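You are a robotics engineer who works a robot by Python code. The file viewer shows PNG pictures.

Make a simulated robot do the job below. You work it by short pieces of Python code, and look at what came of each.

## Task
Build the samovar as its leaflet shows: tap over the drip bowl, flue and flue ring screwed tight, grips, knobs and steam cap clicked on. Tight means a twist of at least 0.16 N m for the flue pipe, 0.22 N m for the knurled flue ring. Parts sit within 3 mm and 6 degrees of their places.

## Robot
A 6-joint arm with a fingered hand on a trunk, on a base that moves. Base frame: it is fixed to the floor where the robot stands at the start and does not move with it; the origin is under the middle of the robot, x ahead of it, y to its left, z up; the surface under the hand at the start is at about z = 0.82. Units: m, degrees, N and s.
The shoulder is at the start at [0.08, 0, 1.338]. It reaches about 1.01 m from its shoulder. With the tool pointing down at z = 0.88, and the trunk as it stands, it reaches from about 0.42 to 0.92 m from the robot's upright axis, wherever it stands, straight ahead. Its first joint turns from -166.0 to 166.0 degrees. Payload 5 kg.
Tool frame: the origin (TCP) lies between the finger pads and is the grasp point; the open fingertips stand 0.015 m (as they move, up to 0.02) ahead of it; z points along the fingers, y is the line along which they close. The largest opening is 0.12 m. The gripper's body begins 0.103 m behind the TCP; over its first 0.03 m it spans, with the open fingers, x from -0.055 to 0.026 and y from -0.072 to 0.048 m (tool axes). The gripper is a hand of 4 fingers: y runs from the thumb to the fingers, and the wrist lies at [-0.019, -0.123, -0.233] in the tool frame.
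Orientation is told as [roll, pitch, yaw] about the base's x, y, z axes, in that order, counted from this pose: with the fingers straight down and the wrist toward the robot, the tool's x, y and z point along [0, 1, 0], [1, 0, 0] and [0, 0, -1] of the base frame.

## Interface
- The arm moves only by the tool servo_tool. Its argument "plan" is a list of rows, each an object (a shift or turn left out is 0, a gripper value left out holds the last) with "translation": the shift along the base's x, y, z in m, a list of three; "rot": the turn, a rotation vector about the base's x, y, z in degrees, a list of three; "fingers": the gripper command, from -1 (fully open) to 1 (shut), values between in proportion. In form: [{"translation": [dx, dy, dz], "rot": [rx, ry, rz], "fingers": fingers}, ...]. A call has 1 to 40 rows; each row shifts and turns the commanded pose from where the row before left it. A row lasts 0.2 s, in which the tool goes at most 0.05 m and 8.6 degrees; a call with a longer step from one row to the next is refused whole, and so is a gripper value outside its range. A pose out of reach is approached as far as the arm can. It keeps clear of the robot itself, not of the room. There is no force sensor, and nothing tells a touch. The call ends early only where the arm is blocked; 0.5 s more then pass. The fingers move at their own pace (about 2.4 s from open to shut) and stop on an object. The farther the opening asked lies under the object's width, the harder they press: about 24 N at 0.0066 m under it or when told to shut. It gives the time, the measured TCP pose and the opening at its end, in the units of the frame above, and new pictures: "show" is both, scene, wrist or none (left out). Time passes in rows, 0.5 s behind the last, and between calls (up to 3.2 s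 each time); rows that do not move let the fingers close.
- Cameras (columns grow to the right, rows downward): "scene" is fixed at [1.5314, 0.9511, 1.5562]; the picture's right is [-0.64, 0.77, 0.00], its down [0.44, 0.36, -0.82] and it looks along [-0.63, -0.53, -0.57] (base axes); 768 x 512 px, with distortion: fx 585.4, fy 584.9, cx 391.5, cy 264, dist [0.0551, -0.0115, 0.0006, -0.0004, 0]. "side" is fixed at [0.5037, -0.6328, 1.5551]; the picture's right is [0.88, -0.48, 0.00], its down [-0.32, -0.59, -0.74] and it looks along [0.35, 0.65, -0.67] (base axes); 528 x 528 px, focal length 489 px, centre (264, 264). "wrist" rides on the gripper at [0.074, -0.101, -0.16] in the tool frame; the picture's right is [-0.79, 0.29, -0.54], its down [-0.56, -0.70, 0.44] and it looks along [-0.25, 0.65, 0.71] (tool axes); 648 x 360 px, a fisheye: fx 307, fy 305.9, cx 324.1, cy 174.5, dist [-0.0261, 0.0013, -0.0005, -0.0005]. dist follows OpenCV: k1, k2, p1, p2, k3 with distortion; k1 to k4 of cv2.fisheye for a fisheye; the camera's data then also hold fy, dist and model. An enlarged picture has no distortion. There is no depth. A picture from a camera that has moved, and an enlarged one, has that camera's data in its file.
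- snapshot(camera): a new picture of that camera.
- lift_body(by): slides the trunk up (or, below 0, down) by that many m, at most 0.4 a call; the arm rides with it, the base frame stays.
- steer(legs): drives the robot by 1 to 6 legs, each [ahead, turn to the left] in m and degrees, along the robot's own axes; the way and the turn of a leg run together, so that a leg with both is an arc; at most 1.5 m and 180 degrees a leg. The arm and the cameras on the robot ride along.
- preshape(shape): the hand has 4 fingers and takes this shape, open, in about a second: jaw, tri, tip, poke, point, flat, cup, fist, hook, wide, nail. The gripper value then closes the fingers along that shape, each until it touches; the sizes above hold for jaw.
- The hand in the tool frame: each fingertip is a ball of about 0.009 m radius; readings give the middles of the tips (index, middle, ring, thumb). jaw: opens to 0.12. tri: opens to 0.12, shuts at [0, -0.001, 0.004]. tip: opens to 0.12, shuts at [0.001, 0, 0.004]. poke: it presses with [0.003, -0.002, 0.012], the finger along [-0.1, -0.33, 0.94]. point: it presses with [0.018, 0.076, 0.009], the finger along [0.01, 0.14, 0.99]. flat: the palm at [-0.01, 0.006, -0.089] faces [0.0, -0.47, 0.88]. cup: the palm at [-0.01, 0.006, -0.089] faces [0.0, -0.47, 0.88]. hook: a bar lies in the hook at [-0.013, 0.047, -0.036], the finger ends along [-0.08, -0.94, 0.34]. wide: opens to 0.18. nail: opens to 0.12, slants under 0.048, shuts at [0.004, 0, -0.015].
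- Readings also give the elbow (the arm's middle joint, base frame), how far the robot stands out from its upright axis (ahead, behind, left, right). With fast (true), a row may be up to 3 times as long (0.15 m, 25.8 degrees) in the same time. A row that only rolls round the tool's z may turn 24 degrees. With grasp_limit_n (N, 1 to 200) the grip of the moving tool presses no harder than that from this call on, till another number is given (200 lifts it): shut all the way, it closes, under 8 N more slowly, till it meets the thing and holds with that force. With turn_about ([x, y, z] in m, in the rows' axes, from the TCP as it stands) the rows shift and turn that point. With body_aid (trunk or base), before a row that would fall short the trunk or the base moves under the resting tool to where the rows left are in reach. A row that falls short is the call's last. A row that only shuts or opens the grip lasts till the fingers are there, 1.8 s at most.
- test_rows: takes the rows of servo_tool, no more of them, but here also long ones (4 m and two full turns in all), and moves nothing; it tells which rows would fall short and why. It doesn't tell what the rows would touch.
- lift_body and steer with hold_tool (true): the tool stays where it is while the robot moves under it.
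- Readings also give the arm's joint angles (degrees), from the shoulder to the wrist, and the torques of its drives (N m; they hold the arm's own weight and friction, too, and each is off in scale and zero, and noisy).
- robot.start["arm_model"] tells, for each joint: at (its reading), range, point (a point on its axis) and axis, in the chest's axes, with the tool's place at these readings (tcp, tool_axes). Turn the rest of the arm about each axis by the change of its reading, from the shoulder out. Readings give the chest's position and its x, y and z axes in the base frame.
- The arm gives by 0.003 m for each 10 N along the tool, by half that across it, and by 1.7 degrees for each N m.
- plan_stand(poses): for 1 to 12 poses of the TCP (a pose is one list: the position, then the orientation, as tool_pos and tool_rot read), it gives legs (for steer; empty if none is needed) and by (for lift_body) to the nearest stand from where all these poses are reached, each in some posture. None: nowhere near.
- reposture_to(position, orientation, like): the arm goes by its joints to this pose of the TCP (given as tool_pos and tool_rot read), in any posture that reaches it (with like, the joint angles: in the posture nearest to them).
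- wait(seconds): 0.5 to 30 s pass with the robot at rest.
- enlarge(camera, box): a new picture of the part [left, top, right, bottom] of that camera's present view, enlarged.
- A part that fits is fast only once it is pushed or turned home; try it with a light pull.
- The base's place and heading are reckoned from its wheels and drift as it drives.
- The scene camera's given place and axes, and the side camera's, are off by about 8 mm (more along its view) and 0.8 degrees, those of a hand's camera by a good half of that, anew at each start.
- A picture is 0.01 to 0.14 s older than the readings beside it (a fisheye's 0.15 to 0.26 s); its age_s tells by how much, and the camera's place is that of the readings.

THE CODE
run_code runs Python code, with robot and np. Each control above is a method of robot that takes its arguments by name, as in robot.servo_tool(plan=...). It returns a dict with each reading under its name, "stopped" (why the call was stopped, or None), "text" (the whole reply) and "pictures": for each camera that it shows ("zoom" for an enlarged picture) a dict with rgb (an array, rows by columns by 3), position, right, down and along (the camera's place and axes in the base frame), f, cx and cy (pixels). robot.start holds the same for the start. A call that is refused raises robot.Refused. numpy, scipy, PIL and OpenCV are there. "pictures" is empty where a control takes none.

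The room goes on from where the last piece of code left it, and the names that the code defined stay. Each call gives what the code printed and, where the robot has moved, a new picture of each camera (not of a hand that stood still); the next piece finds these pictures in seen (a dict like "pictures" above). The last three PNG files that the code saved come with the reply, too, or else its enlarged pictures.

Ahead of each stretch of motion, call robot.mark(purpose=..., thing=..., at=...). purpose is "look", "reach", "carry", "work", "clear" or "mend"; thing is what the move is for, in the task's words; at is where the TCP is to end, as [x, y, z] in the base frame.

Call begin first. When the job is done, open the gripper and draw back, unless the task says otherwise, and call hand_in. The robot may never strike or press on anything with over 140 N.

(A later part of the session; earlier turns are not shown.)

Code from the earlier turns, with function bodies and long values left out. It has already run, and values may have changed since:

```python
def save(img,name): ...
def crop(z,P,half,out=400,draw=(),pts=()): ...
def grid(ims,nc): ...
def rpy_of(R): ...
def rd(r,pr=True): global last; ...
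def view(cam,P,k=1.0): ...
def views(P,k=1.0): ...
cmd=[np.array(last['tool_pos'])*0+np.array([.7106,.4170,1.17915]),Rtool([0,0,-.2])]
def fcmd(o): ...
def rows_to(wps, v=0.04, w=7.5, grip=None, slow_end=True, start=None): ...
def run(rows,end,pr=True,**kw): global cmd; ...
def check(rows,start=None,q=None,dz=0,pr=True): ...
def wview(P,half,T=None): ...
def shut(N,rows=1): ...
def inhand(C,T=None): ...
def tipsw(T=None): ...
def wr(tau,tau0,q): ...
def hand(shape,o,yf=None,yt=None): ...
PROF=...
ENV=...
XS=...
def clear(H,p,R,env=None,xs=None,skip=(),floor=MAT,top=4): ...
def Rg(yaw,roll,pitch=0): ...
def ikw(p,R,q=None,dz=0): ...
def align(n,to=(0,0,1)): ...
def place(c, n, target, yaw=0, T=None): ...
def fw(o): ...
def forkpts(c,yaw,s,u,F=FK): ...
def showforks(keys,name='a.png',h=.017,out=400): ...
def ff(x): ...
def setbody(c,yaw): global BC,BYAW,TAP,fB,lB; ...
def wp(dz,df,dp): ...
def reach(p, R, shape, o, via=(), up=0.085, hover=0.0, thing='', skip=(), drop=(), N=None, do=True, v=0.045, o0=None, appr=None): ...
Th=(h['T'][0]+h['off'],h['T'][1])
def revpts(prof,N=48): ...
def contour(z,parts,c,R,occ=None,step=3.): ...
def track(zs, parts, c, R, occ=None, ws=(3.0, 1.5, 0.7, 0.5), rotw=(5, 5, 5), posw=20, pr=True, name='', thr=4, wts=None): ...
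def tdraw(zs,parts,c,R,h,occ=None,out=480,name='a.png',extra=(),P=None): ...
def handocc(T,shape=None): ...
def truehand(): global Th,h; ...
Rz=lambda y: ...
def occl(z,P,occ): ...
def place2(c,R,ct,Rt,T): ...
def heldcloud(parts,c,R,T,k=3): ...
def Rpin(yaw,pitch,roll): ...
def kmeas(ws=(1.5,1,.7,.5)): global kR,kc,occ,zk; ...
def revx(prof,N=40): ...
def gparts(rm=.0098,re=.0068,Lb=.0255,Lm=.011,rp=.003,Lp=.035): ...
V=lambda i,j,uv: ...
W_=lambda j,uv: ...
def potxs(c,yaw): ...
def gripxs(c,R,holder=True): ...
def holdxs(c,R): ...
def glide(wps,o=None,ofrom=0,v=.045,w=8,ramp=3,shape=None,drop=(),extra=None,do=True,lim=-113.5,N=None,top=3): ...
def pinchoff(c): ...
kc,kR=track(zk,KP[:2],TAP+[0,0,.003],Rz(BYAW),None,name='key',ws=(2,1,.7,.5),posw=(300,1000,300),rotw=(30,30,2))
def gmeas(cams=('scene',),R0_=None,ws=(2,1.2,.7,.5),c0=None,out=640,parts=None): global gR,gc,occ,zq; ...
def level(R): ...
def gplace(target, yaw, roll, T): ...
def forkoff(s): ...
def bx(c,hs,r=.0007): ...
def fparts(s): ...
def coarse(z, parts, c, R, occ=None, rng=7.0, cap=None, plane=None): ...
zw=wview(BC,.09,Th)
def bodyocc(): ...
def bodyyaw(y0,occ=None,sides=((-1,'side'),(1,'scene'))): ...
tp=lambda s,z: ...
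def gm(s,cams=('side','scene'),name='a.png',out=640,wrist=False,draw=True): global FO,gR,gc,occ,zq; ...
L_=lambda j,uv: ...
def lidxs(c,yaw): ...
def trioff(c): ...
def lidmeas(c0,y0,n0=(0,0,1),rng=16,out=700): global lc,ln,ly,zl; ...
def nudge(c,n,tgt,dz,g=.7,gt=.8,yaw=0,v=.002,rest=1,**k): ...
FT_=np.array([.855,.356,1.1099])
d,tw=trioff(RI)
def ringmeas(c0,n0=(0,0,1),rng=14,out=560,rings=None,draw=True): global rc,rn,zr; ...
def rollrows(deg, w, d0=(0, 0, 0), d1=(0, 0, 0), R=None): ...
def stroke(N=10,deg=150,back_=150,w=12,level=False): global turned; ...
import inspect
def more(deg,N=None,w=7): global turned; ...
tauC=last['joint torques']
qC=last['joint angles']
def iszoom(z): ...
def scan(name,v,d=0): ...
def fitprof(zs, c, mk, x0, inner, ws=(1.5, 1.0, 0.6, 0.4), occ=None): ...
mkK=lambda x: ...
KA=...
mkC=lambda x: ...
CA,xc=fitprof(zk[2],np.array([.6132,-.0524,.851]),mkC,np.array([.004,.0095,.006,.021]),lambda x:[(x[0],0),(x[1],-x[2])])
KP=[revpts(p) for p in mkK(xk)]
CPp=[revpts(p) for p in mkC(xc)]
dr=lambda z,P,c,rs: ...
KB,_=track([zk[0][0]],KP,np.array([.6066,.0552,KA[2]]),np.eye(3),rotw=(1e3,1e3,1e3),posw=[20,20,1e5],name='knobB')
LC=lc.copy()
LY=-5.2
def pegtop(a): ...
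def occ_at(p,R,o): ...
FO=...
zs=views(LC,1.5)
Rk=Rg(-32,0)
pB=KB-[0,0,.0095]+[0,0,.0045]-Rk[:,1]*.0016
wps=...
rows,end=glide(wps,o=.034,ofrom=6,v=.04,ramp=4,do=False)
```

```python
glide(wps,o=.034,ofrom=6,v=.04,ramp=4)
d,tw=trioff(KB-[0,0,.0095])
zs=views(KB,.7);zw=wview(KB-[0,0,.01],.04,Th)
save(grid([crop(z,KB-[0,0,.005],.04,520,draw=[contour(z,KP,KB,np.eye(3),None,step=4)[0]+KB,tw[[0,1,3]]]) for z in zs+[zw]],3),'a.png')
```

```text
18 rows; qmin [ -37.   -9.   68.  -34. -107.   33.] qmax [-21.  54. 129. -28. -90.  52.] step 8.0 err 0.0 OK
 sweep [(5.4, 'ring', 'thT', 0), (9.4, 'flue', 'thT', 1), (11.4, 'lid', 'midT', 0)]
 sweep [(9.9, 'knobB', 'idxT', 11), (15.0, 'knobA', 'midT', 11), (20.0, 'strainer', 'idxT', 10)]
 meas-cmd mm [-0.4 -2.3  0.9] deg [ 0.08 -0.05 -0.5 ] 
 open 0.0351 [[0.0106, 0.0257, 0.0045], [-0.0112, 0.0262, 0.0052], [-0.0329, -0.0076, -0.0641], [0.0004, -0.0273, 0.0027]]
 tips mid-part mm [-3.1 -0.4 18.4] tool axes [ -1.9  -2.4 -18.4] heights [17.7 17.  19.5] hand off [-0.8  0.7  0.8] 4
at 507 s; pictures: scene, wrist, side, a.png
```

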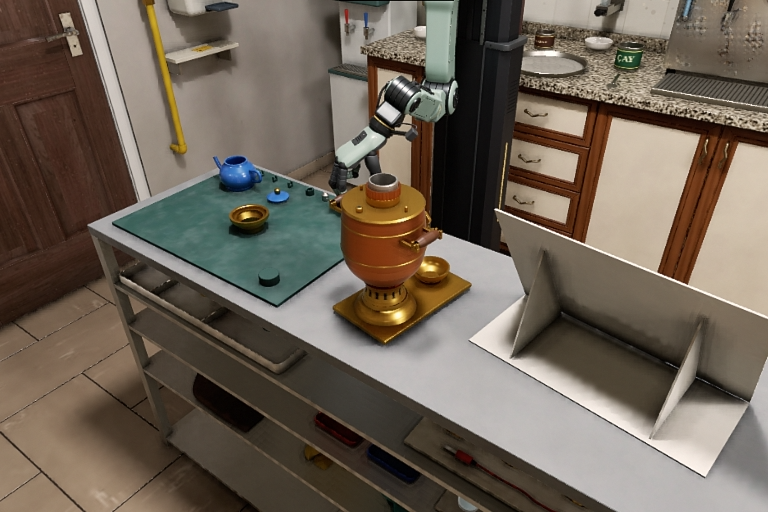

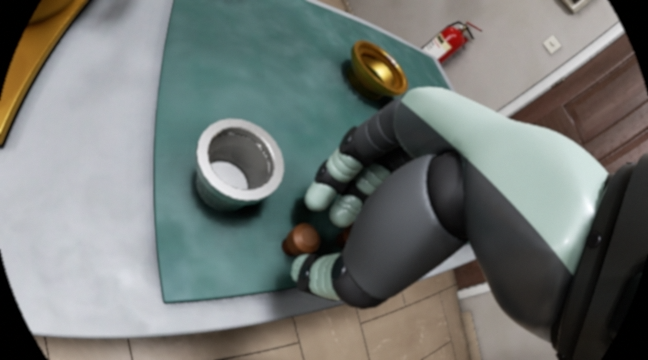

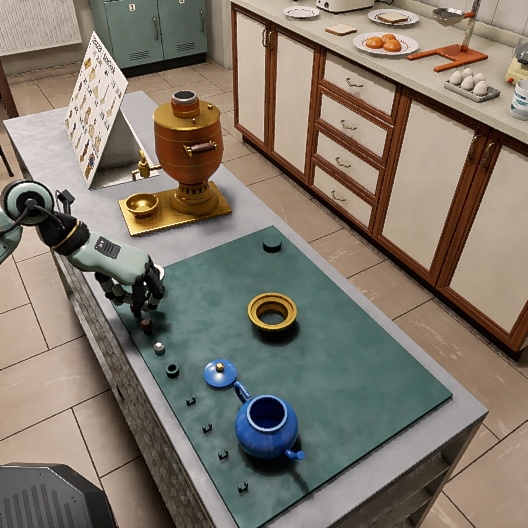

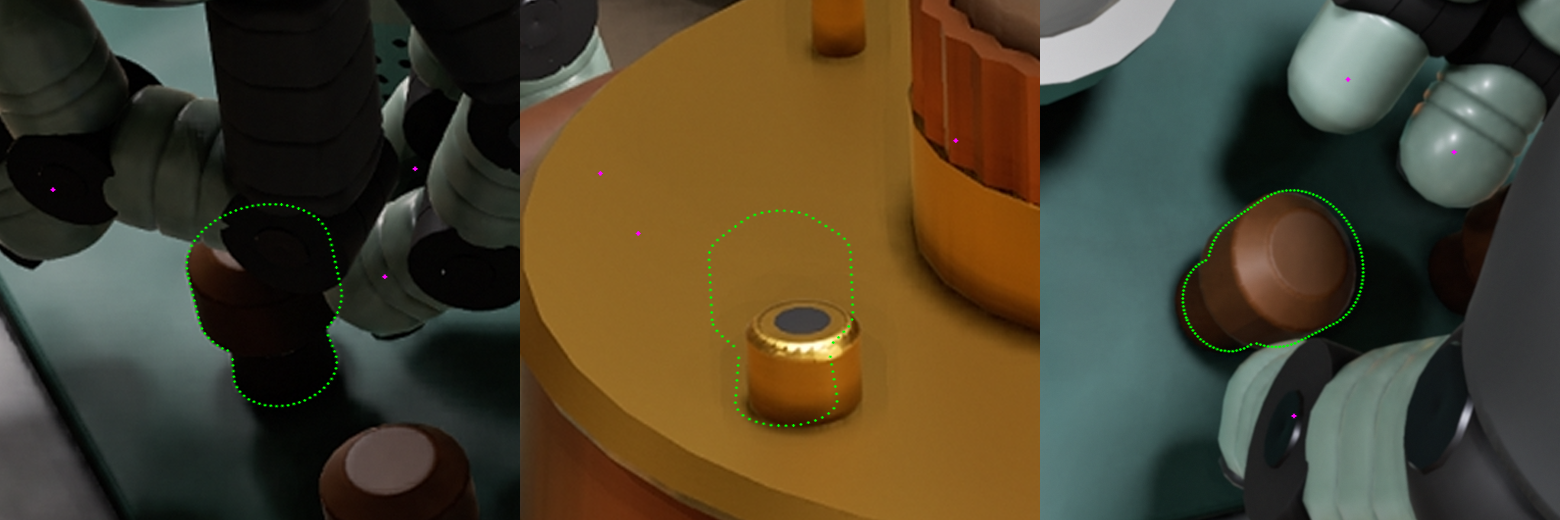

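```python
dd=cmd[1]@np.array([.0023,.0007,0])+[0,0,-.0182]
rows,end=rows_to([(cmd[0]+dd*[1,1,.45],None),(cmd[0]+dd,None)],v=.008)
run(rows,end,pr=False)
d,tw=trioff(KB-[0,0,.0095])
zw=wview(KB-[0,0,.01],.04,Th);zs=views(KB,.7)
save(grid([crop(z,KB-[0,0,.005],.04,620,draw=[contour(z,KP,KB,np.eye(3),None,step=4)[0]+KB,tw[[0,1,3]]]) for z in [zs[0],zw]],2),'a.png')
```

```text
meas-cmd mm [ 0.2 -1.8  1.1] deg [ 0.08 -0.05 -0.5 ] 
 tips mid-part mm [-0.7  1.3 -0.3] tool axes [ 0.7 -1.3  0.3] heights [-1.  -1.8  0.7] hand off [-0.8  0.3  0.1] 4
at 509 s; pictures: scene, wrist, side, a.png
```

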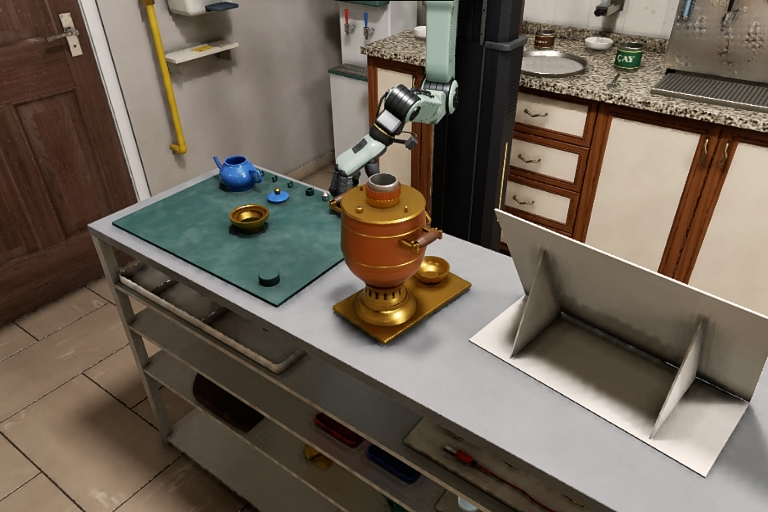

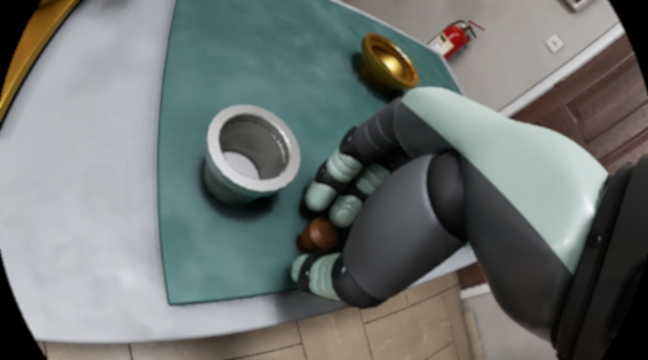

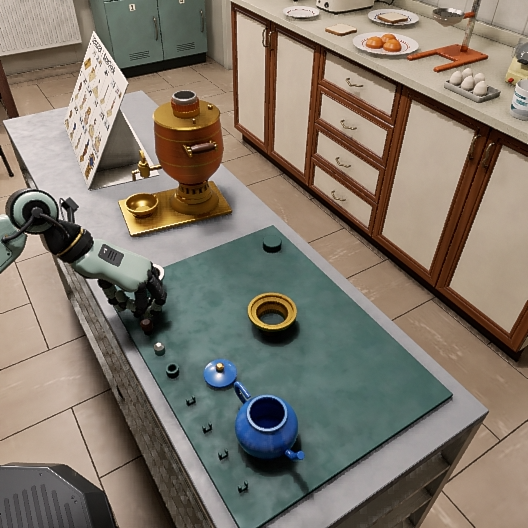

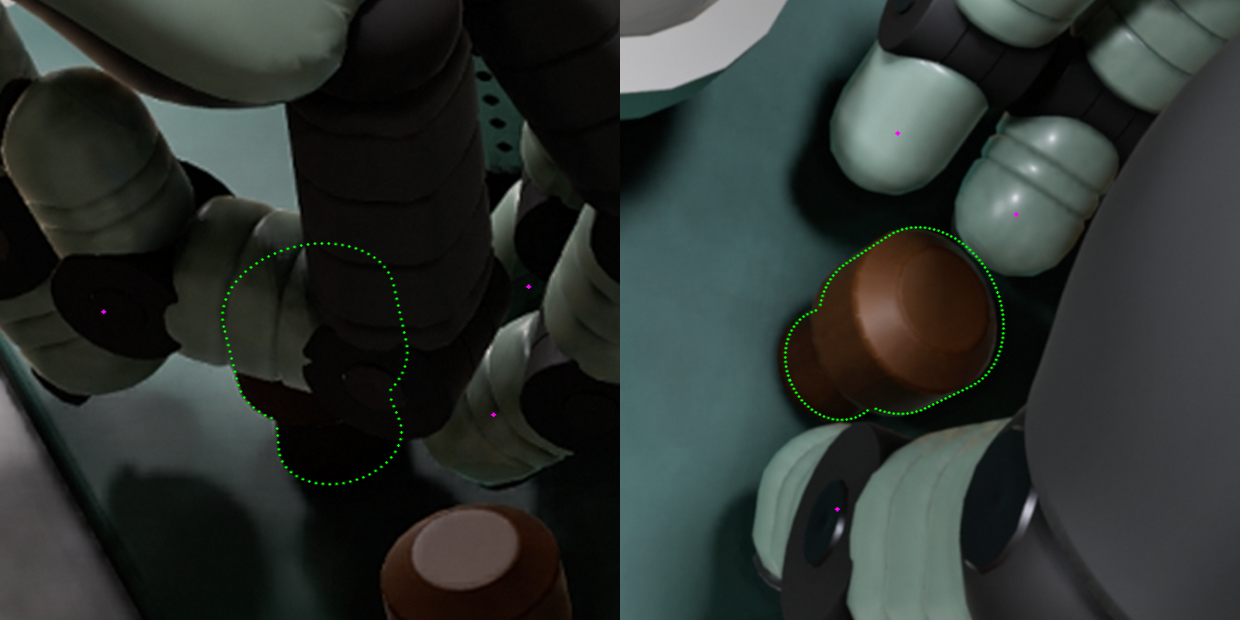

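```python
shut(7)
print(last['opening'],last['fingertips'])
assert .008<last['opening']<.022
def meask(c0,P=None,R0=None,cams=('side','scene','wrist'),hh=.03,ws=(3.,1.5,.7,.5),extra=None,wts={'side':1,'scene':1,'wrist':.35},rotw=(2,2,1e3),more=()):
    # pose of the small part in the hand (top centre kc, axis kn)
    global kc,kn,kR,zk_
    P=KP if P is None else P;truehand();oc=np.vstack([handocc(Th),FO]+([] if extra is None else [extra]));mid=np.array(c0)-[0,0,.015]
    zk_=[wview(mid,.035,Th) if cm=='wrist' else view(cm,mid,.5) for cm in cams]
    kc,kR=track(zk_,P,c0,np.eye(3) if R0 is None else R0,oc,ws=ws,rotw=rotw,name='part',wts=[wts[cm] for cm in cams]);kn=kR[:,2]
    print('  in hand',np.round(inhand(kc,Th)*1e3,1),'axis in hand',np.round(np.degrees(kn@Th[1])[:2],1),'open',last['opening'])
    save(grid([crop(z,mid,hh,520,draw=[contour(z,P,kc,kR,oc,step=4)[0]@kR.T+kc]+list(more)) for z in zk_],len(zk_)),'a.png')
robot.mark(purpose='carry',thing='knob',at=[float(x) for x in pegtop(-90)+[0,0,.016]])
rows,end=rows_to([(cmd[0]+[0,0,.02],None)],v=.008);run(rows+[{}],end,pr=False);print(last['opening'],last['fingertips'])
meask(KB+[0,0,.02],cams=('side','wrist'),wts={'side':1,'wrist':1})
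```

```text
t 510.2 pos [0.6068, 0.0563, 0.8545] rot [0.2, -0.1, -32.5] open 0.0127 stop None 
 q [-20.6, -9.5, 0.0, 120.8, -28.7, -87.1, 48.1] tau [-0.31, 10.05, 0.84, 9.14, -1.05, 0.74, 0.05] chest [0.1297, -0.0011, 1.4062] 
 tips [[0.0108, 0.0135, 0.0051], [-0.0112, 0.0142, 0.0048], [-0.0329, -0.0079, -0.071], [0.0009, -0.0202, 0.0025]]
 meas-cmd mm [-0.3 -1.2  2.5] deg [ 0.12 -0.19 -0.5 ] 
0.0127 [[0.0108, 0.0135, 0.0051], [-0.0112, 0.0142, 0.0048], [-0.0329, -0.0079, -0.071], [0.0009, -0.0202, 0.0025]]
 meas-cmd mm [-0.6 -2.3  1.3] deg [ 0.12 -0.19 -0.5 ] 
0.0123 [[0.0108, 0.0135, 0.0051], [-0.0115, 0.0133, 0.0047], [-0.0329, -0.0061, -0.0782], [-0.0009, -0.0192, 0.0028]]
  part [0.6061 0.0559 0.8791] tilt [ 2.37 -0.82] yaw 0.02 inl [(37, 49), (63, 82)]
  in hand [-0.4 -0.3 -5. ] axis in hand [0.8 2.5] open 0.0123
at 511 s; pictures: scene, wrist, side, a.png
```

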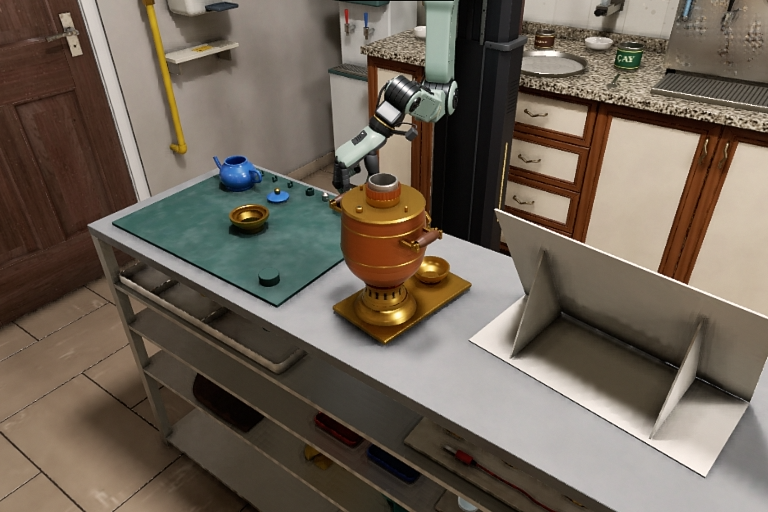

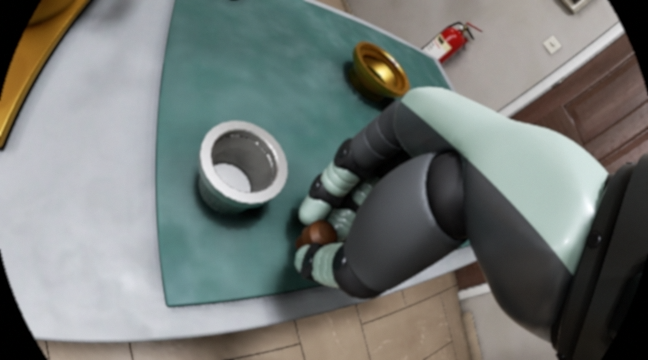

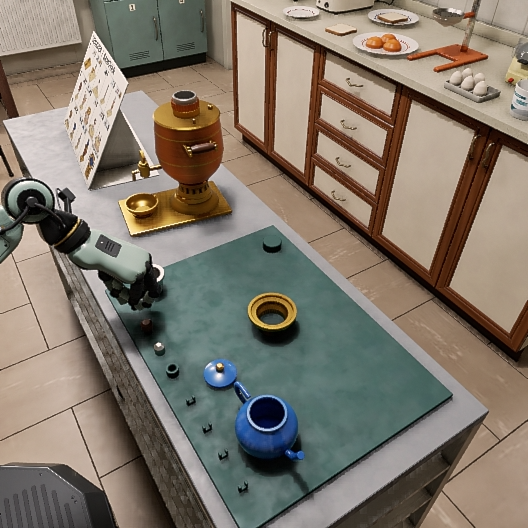

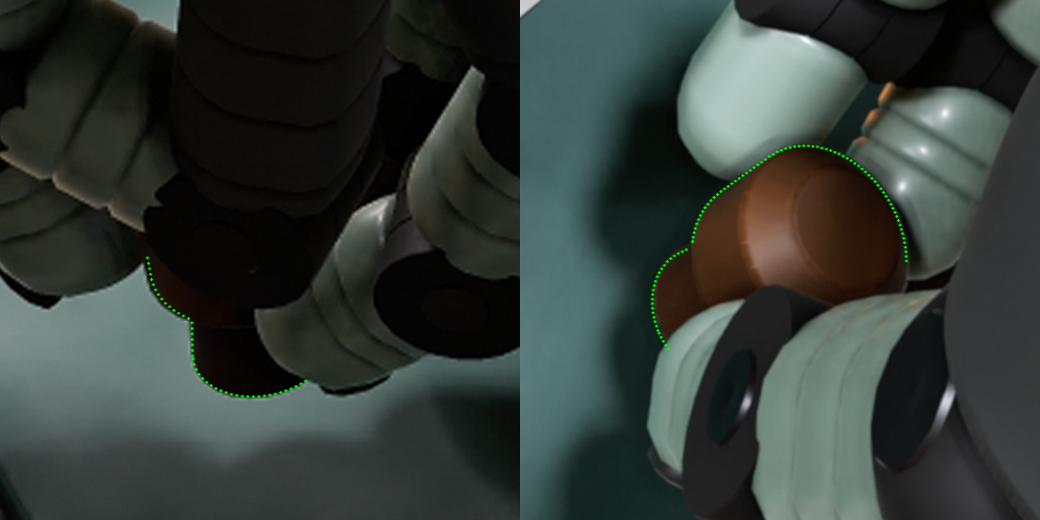

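```python
PR=pegtop(-90)
n_=kn*[.6,.6,1];n_/=np.linalg.norm(n_)
p1,R1=place(kc,n_,PR+[0,0,.037],yaw=-2,T=(Th[0],cmd[1]));print(p1,rpy_of(R1))
held=heldcloud(KP,kc,kR,Th)
wps=[(cmd[0]+[.005,.003,.06],cmd[1]),(np.array([.755,.16,1.04]),Rg(-24,0)),(np.array([.835,.255,1.132]),Rg(-27,0)),(p1+[0,-.003,.02],R1),(p1,R1)]
rows,end=glide(wps,v=.035,ramp=4,extra=held,do=False,top=4);print(check(rows,pr=False)[:,5].round())
```

```text
[0.8513 0.3    1.1108] [  0.3367  -1.4689 -34.0043]
18 rows; qmin [ -34.   -8.   77.  -37. -110.   33.] qmax [-21.  50. 129. -28. -91.  52.] step 7.0 err 0.0 OK
 sweep [(-6.1, 'knobB', 'held', 0), (9.5, 'pegs', 'held', 17), (12.1, 'ring', 'thT', 17), (14.5, 'flue', 'th', 17)]
[ -91.  -94.  -99. -102. -104. -106. -107. -108. -108. -109. -110. -110. -110. -109. -108. -107. -106. -106.]
at 511 s; pictures: none, as the robot has not moved
```

```python
del ENV['knobB']
kin=inhand(kc,Th);kRin=Th[1].T@kR
glide(wps,v=.035,ramp=4,extra=held)
truehand();meask(Th[0]+Th[1]@kin,R0=align(Th[1]@kRin[:,2]).T,cams=('side','scene','wrist'),extra=XS['pegs'])
PG=[revpts([(.0022,0),(.003,-.0008),(.003,-.009)],32)]
def pegm(P0,PG=PG,cams=(0,1),posw=(20,20,300)):
    oc=np.vstack([handocc(Th),FO,[np.r_[kc-kn*.009,.012],np.r_[kc-kn*.024,.009]]])
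    c,_=track([zk_[i] for i in cams],PG,P0,np.eye(3),oc,rotw=(1e3,1e3,1e3),posw=posw,ws=(1.5,.8,.5),name='peg');return c
PR2=pegm(PR);print('base - peg',np.round((kc-kn*.03-PR2)*1e3,2),np.round((PR2-PR)*1e3,2))
oc=np.vstack([handocc(Th),FO])
save(grid([crop(z,kc-[0,0,.025],.03,520,draw=[contour(z,KP,kc,kR,oc,step=4)[0]@kR.T+kc,contour(z,PG,PR2,np.eye(3),None,step=3)[0]+PR2]) for z in zk_],3),'a.png')
```

```text
18 rows; qmin [ -34.   -8.   77.  -37. -110.   33.] qmax [-21.  50. 129. -28. -91.  52.] step 7.0 err 0.0 OK
 sweep [(9.5, 'pegs', 'held', 17), (12.1, 'ring', 'thT', 17), (14.5, 'flue', 'th', 17)]
 meas-cmd mm [ 1.  -0.2  2.2] deg [-0.13  0.05 -0.1 ] 
 open 0.0122 [[0.0108, 0.0135, 0.0051], [-0.0122, 0.0133, 0.0049], [-0.0329, -0.0061, -0.0782], [-0.0009, -0.0192, 0.0028]]
  part [0.8496 0.2991 1.1182] tilt [-0.92  0.63] yaw 0.01 inl [(102, 124), (113, 115), (81, 81)]
  in hand [-0.4 -0.7 -5.4] axis in hand [0.2 0.4] open 0.0122
  peg [0.8505 0.2996 1.0788] tilt [ 0. -0.] yaw 0.0 inl [(39, 48), (35, 42)]
base - peg [-0.37 -0.89  9.41] [-0.24 -0.36 -0.03]
at 515 s; pictures: scene, wrist, side, a.png
```

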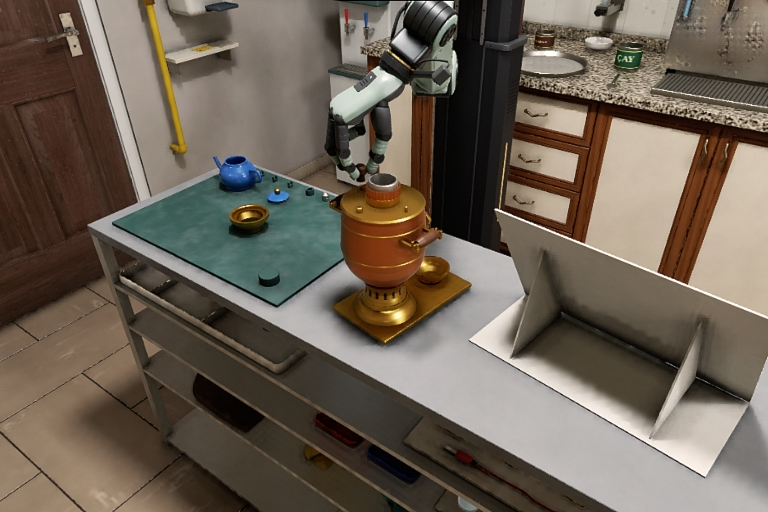

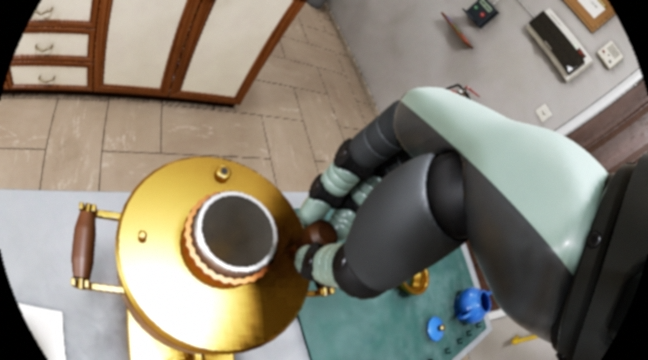

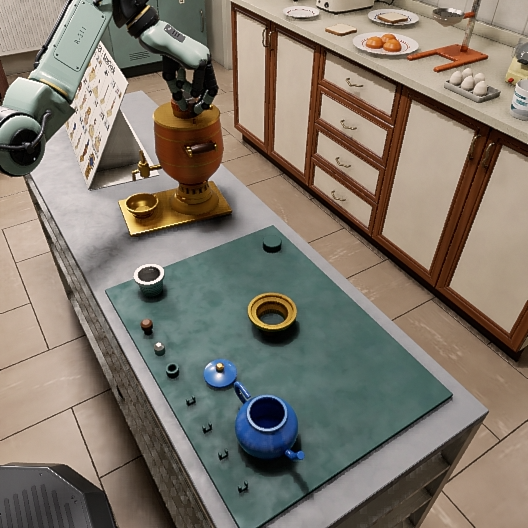

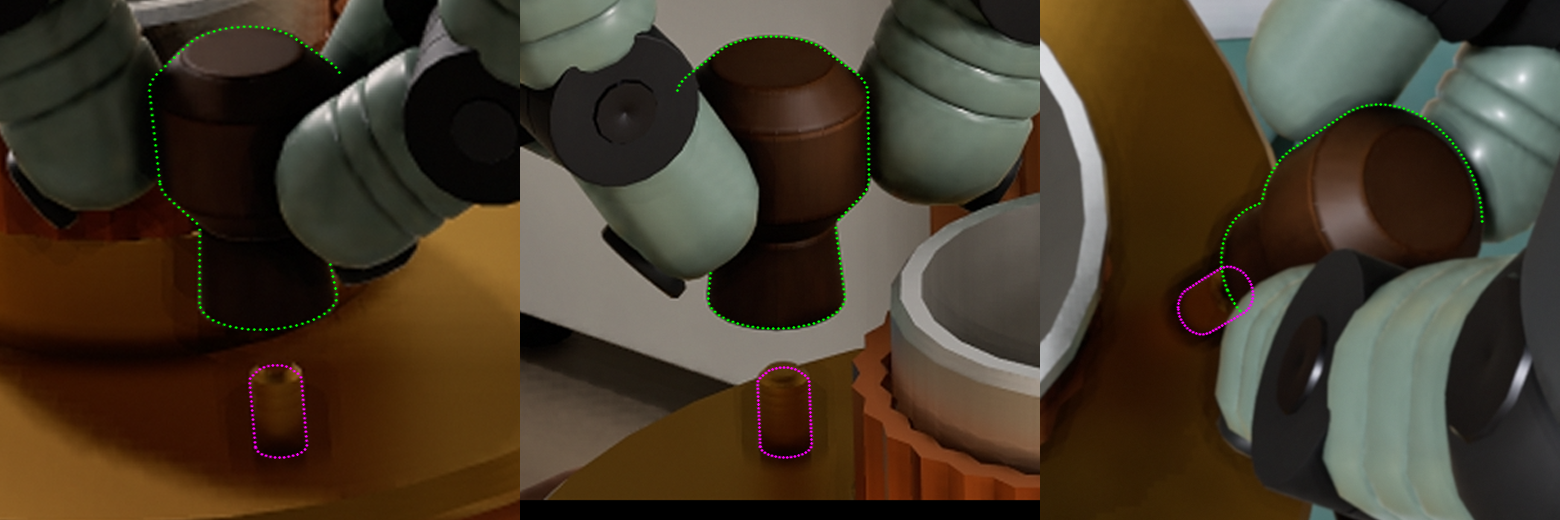

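```python
PR=PR2.copy()
def remeas(tgt,P=None,H=.03,cams=('side','scene','wrist'),PGm=None,ws=(2.,1.2,.7,.5),**k):
    global kin,kRin
    P=KP if P is None else P;truehand();meask(Th[0]+Th[1]@kin,P=P,R0=align(Th[1]@kRin[:,2]).T,cams=cams,extra=XS['pegs'],ws=ws,**k)
    kin=inhand(kc,Th);kRin=Th[1].T@kR;print('  base - peg top',np.round((kc-kn*H-tgt)*1e3,2),'tau',last['joint torques'])
kin=inhand(kc,Th);kRin=Th[1].T@kR
nudge(kc-kn*.03,kn,PR,-.0072,g=.75,v=.004);remeas(PR)
```

```text
meas-cmd mm [ 1.7 -0.5  0.9] deg [ 0.2  -0.17 -0.19] 
  part [0.851  0.2991 1.1099] tilt [1.31 0.75] yaw -0.01 inl [(98, 122), (112, 116), (78, 78)]
  in hand [-0.2 -0.5 -5.4] axis in hand [2.  1.3] open 0.0122
  base - peg top [-0.1  -0.92  1.17] tau [-0.63, 37.95, 0.52, 8.25, -1.17, 0.81, 0.1]
at 517 s; pictures: scene, wrist, side, a.png
```

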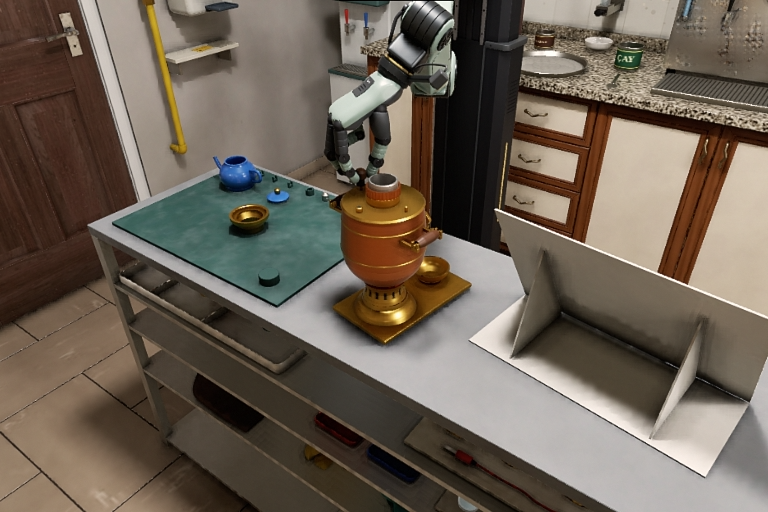

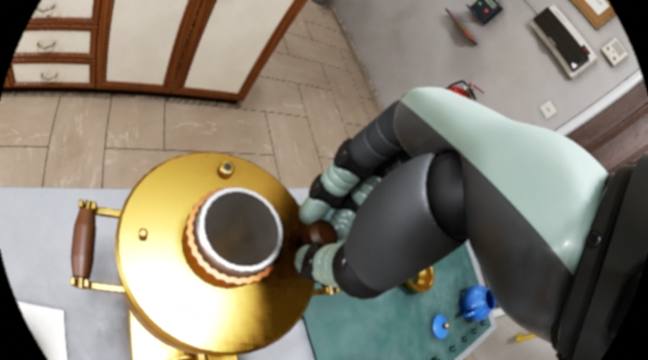

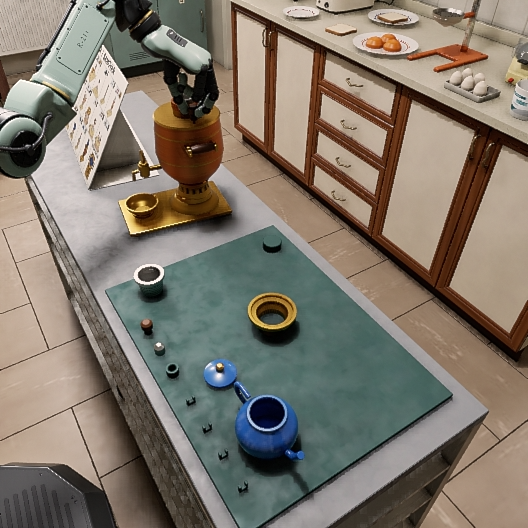

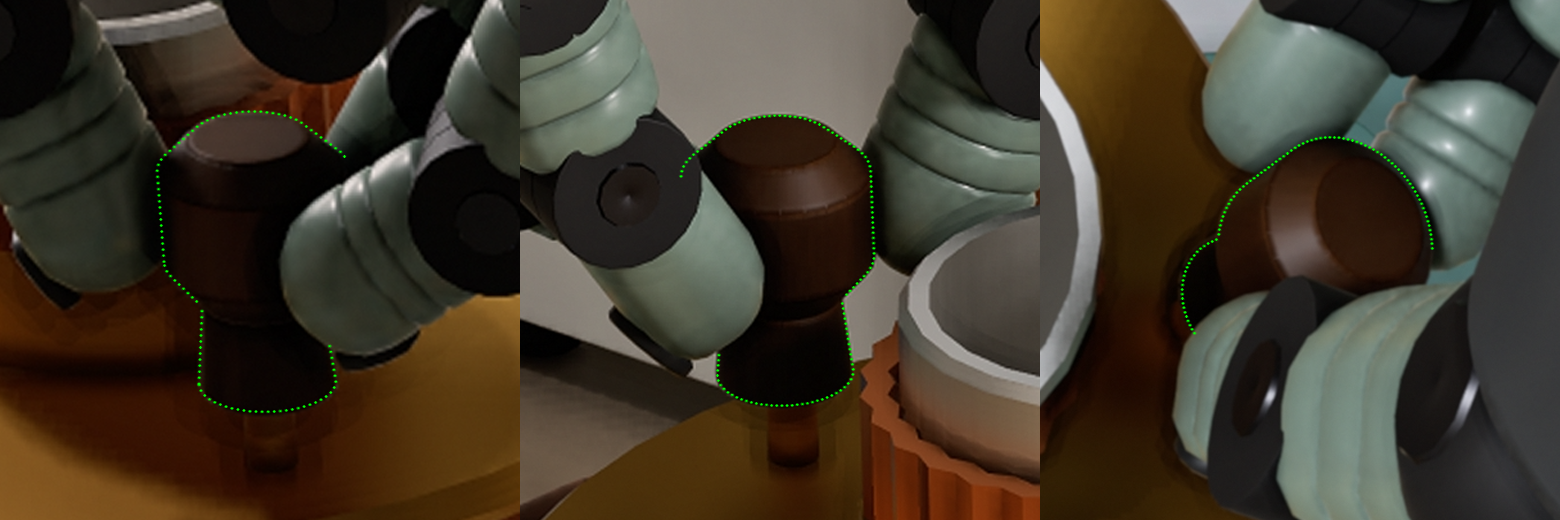

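```python
tau0=last['joint torques']
def cen_down(d,dz,v=.002):
    rows,end=rows_to([(cmd[0]+[d[0],d[1],0],None)],v=v);r2,end=rows_to([(end[0]+[0,0,dz],None)],v=v,start=end);run(rows+r2+[{}],end,pr=False)
cen_down((-.0001,.0009),-.005);remeas(PR);print(np.round(wr(last['joint torques'],tau0,last['joint angles'])[0],1))
```

```text
meas-cmd mm [ 1.1 -1.6  0.5] deg [ 0.12 -0.11 -0.19] 
  part [0.8513 0.3002 1.1054] tilt [ 1.72 -0.25] yaw -0.01 inl [(105, 122), (110, 110), (80, 80)]
  in hand [-0.6 -0.4 -5.6] axis in hand [1.3 2.2] open 0.0133
  base - peg top [-0.06  0.68 -3.33] tau [-0.49, 37.66, 1.11, 7.69, -1.07, 0.76, 0.12]
[ 0.7  0.2 -0.9 -0.   0.1 -0.1]
at 518 s; pictures: scene, wrist, side, a.png
```

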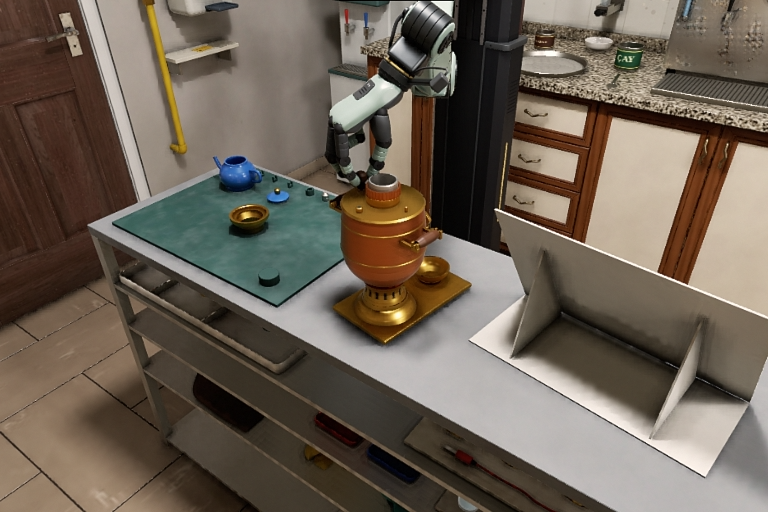

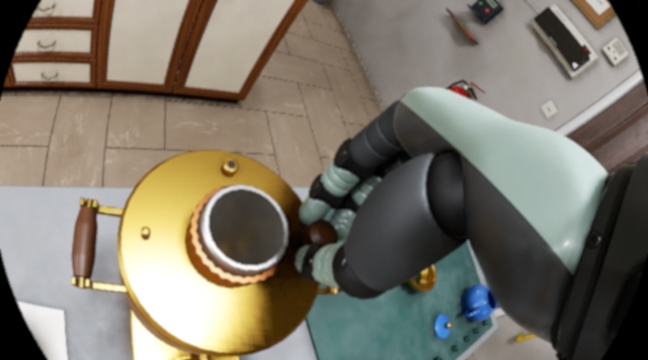

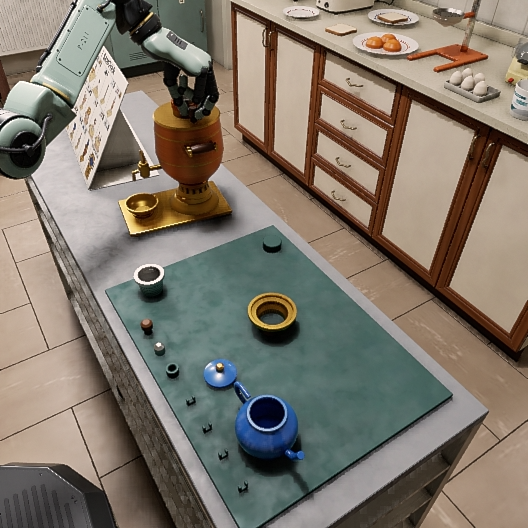

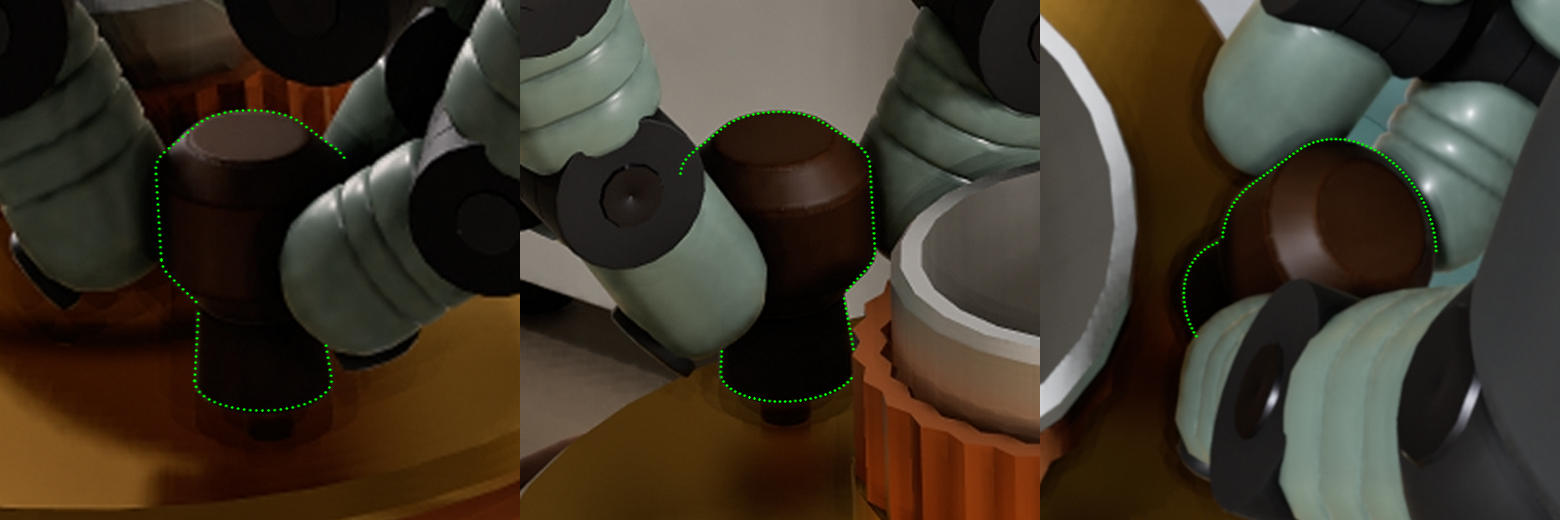

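```python
robot.mark(purpose='work',thing='knob',at=[float(x) for x in cmd[0]-[0,0,.006]])
rows,end=rows_to([(cmd[0]+[-.0003,-.0003,-.0115],None)],v=.003);run(rows+[{}],end,pr=False,grasp_limit_n=14)
remeas(PR,ws=(4.,2.,1.2,.7,.5));print(np.round(wr(last['joint torques'],tau0,last['joint angles'])[0],1),last['fingertips'])
```

```text
meas-cmd mm [ 1.  -1.   4.9] deg [ 0.2  -0.53 -0.09] 
  part [0.8507 0.2996 1.1   ] tilt [-0.09 -0.66] yaw -0.01 inl [(96, 119), (96, 107), (78, 78)]
  in hand [-0.5 -0.1 -6.2] axis in hand [0.2 1.2] open 0.0107
  base - peg top [ 0.32  0.36 -8.79] tau [-0.19, 30.6, 1.27, 4.99, -0.32, 0.16, 0.0]
[  0.5  -0.6 -10.2   0.1  -0.2   0.1] [[0.0122, 0.0118, 0.0052], [-0.0119, 0.0133, 0.0054], [-0.0332, -0.0046, -0.0783], [0.0, -0.0185, 0.0029]]
at 519 s; pictures: scene, wrist, side, a.png
```

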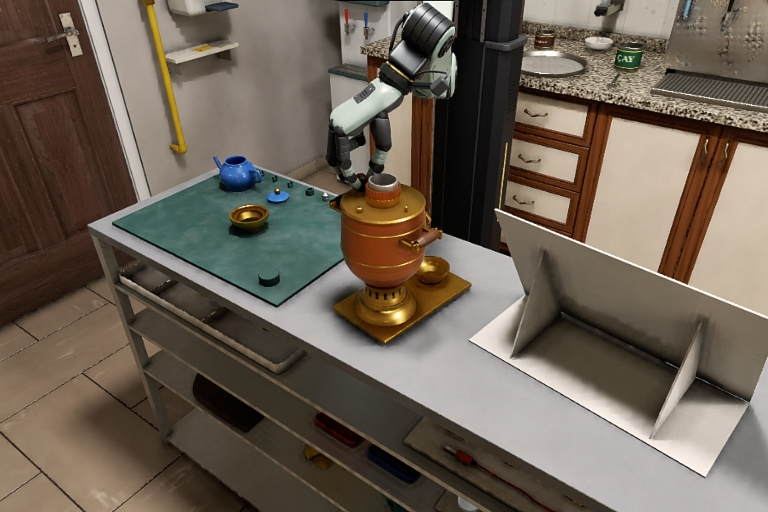

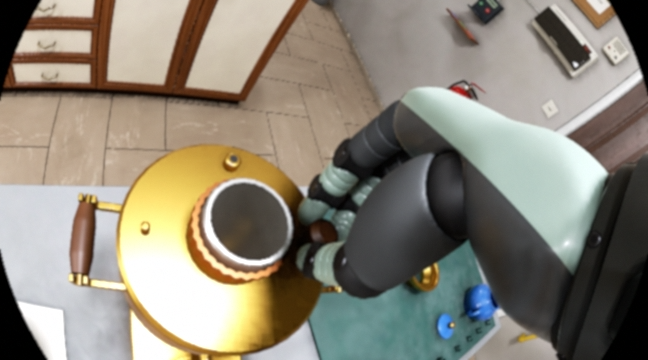

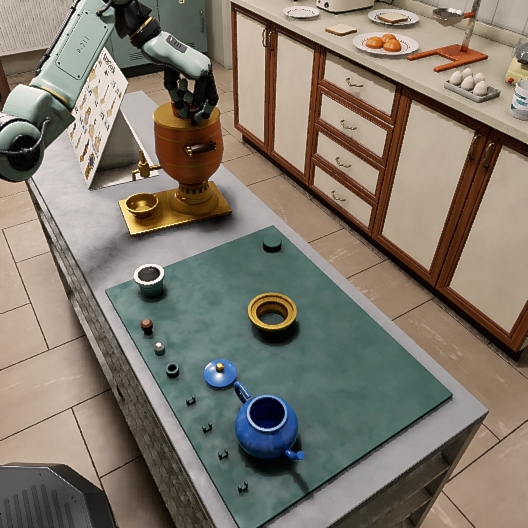

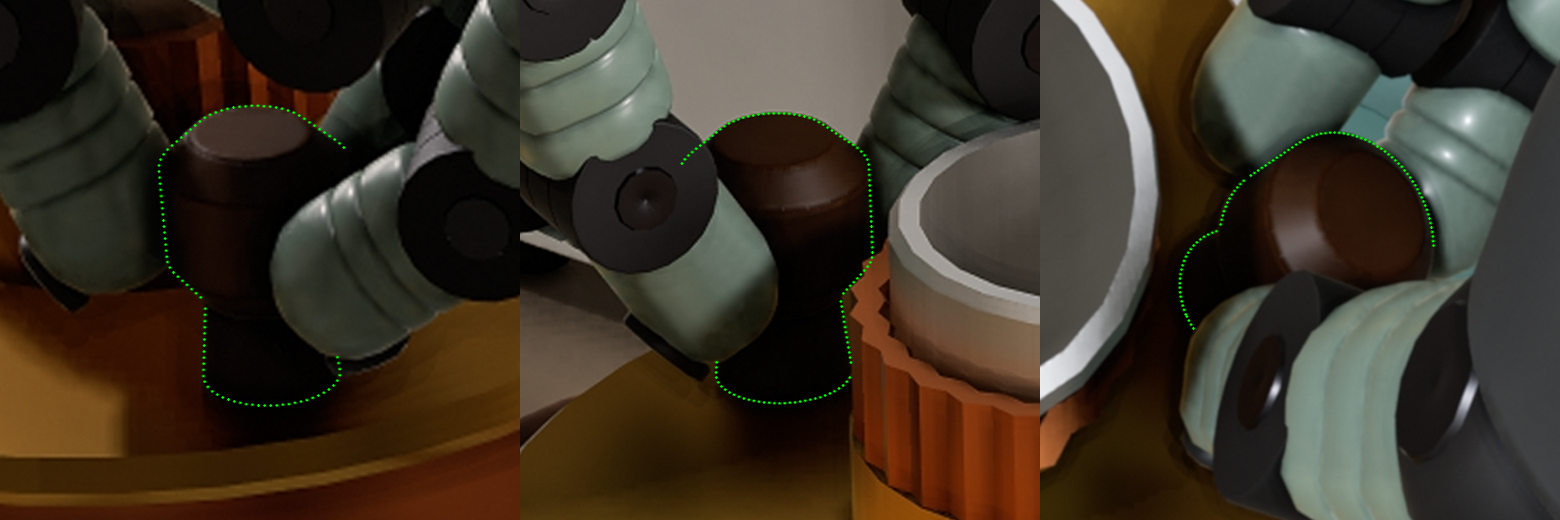

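```python
z_home=kc[2]
rows,end=rows_to([(cmd[0]+[0,0,.0088],None)],v=.003);run(rows+[{}],end,pr=False,grasp_limit_n=3)
remeas(PR,ws=(4.,2.,1.2,.7,.5));print(np.round(wr(last['joint torques'],tau0,last['joint angles'])[0],1),'rose',round((kc[2]-z_home)*1e3,2),last['fingertips'])
```

```text
meas-cmd mm [ 1.4 -1.5 -0.4] deg [ 0.12 -0.11 -0.09] 
  part [0.8505 0.2999 1.1   ] tilt [-0.51 -0.36] yaw -0.01 inl [(107, 121), (106, 112), (80, 80)]
  in hand [-0.3 -0.5 -4.5] axis in hand [-0.1  0.4] open 0.0104
  base - peg top [ 0.34  0.43 -8.77] tau [-0.71, 41.03, 1.01, 9.15, -1.39, 1.06, 0.2]
[ 0.6  0.7  3.7 -0.   0.2 -0.1] rose 0.02 [[0.0119, 0.0133, 0.0051], [-0.0107, 0.0141, 0.0067], [-0.0327, -0.0079, -0.0732], [0.0, -0.0194, 0.0034]]
at 521 s; pictures: scene, wrist, side, a.png
```

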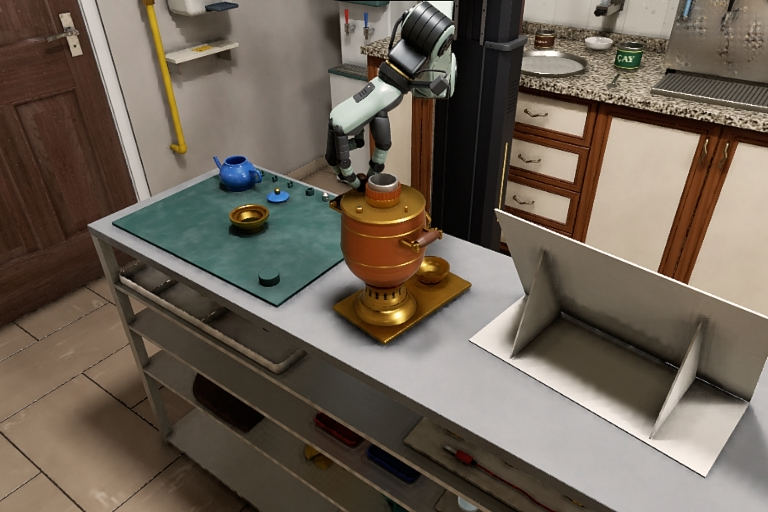

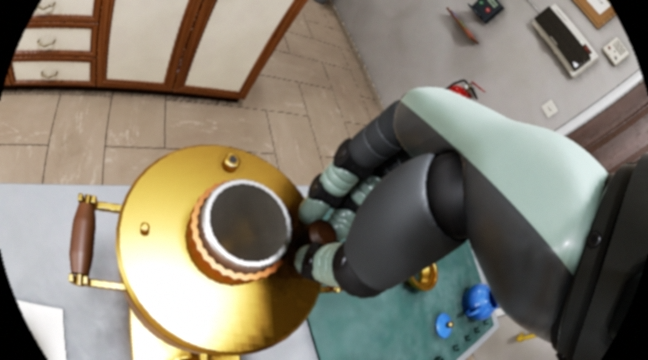

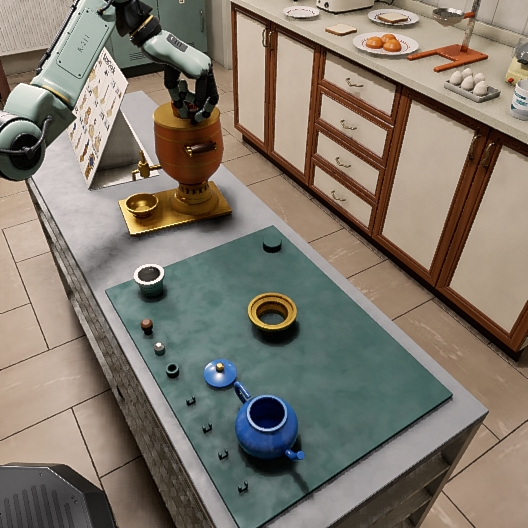

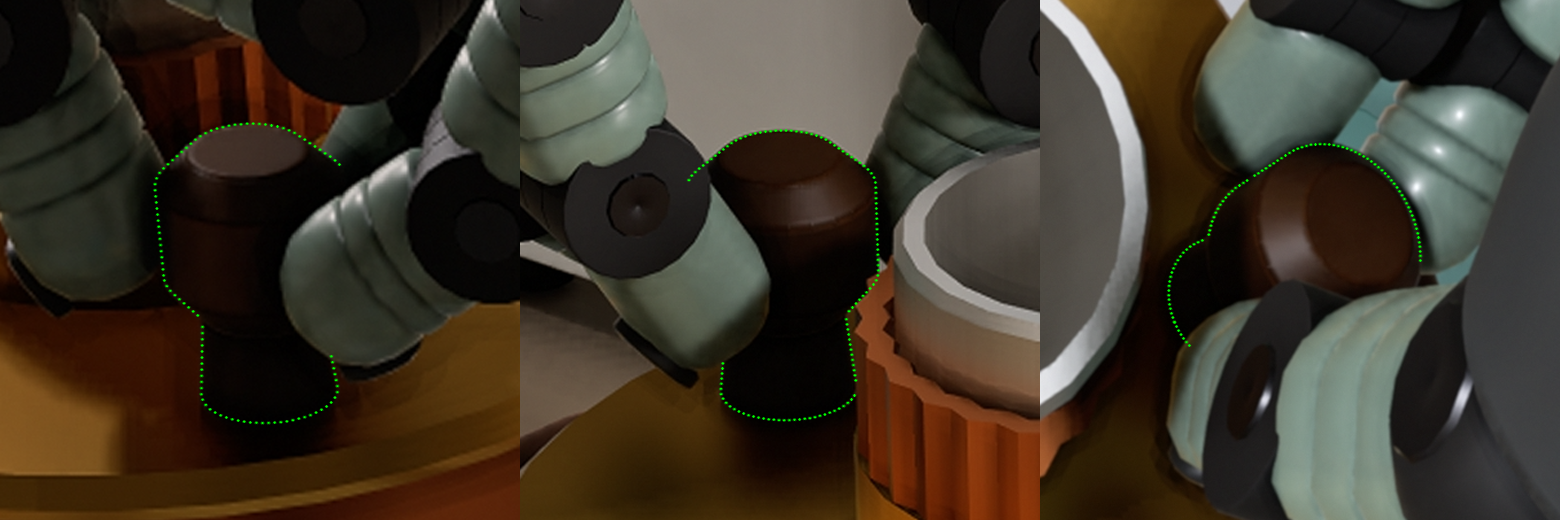

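```python
KR_=kc.copy();ENV['knobR']=('knob',KR_-[0,0,.03])
Rk=Rg(-26,0);pA=KA-[0,0,.0095]+[0,0,.0045]+Rk@np.array([.0015,-.0009,0])-[0,0,.0015]
print(clear(hand('tri',.034),pA,Rk,top=4))
wps=[(cmd[0]+[0,0,.026],cmd[1]),(np.array([.83,.245,1.12]),Rg(-25,0)),(np.array([.76,.14,1.03]),Rg(-24,0)),(pA+[.012,.012,.085],Rk),(pA+[0,0,.05],Rk),(pA+[0,0,.016],Rk)]
last_o=last['opening'];last['opening']=.032
rows,end=glide(wps,o=.034,ofrom=6,v=.04,ramp=4,do=False);print(check(rows,pr=False)[:,5].round());last['opening']=last_o
assert check(rows,pr=False)[:,5].min()>-113
robot.mark(purpose='clear',thing='knob',at=[float(x) for x in cmd[0]+[0,0,.026]])
run([{'fingers':fcmd(.032)}],cmd,pr=False,grasp_limit_n=7);print(last['opening'],last['fingertips']);assert last['opening']>.027
robot.mark(purpose='reach',thing='knob',at=[float(x) for x in pA])
glide(wps,v=.04,ramp=4)
d,tw=trioff(KA-[0,0,.0095])
zs=views(KA,.7);zw=wview(KA-[0,0,.01],.04,Th)
save(grid([crop(z,KA-[0,0,.005],.04,520,draw=[contour(z,KP,KA,np.eye(3),None,step=4)[0]+KA,tw[[0,1,3]]]) for z in zs+[zw]],3),'a.png')
```

```text
[(6.8, 'knobA', 'midT'), (9.2, 'floor', 'idxT'), (19.9, 'cap', 'midT'), (61.1, 'kh', 'ring')]
18 rows; qmin [ -34.  -11.   76.  -36. -109.   29.] qmax [ -9.  49. 131. -20. -82.  52.] step 8.0 err 0.0 OK
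 sweep [(4.9, 'knobR', 'thT', 0), (8.0, 'ring', 'thT', 0), (8.4, 'knobA', 'midT', 17)]
 sweep [(9.2, 'knobA', 'midT', 11), (25.2, 'floor', 'idxT', 11), (25.5, 'cap', 'midT', 11)]
[-105. -107. -108. -109. -109. -108. -107. -106. -105. -104. -102. -100.  -97.  -92.  -87.  -84.  -83.  -82.]
 meas-cmd mm [-0.2 -0.6  1.6] deg [ 0.2  -0.17 -0.09] 
0.0303 [[0.0123, 0.0246, 0.0048], [-0.0109, 0.025, 0.0056], [-0.0336, -0.0078, -0.0662], [0.0004, -0.0259, 0.0044]]
18 rows; qmin [ -34.  -11.   76.  -36. -109.   29.] qmax [ -9.  49. 131. -20. -82.  52.] step 8.0 err 0.0 OK
 sweep [(4.1, 'knobR', 'thT', 0), (7.7, 'knobA', 'midT', 17), (8.1, 'ring', 'thT', 0)]
 meas-cmd mm [-0.4 -3.1  1.4] deg [ 0.   0.  -0.1] 
 open 0.0297 [[0.0123, 0.0246, 0.0048], [-0.0109, 0.025, 0.0056], [-0.0336, -0.0078, -0.0662], [0.0004, -0.0259, 0.0044]]
 tips mid-part mm [-0.1 -0.3 16.1] tool axes [ -0.3   0.  -16.1] heights [16.1 15.3 16.5] hand off [0.7 0.3 0.6] 4
at 526 s; pictures: scene, wrist, side, a.png
```

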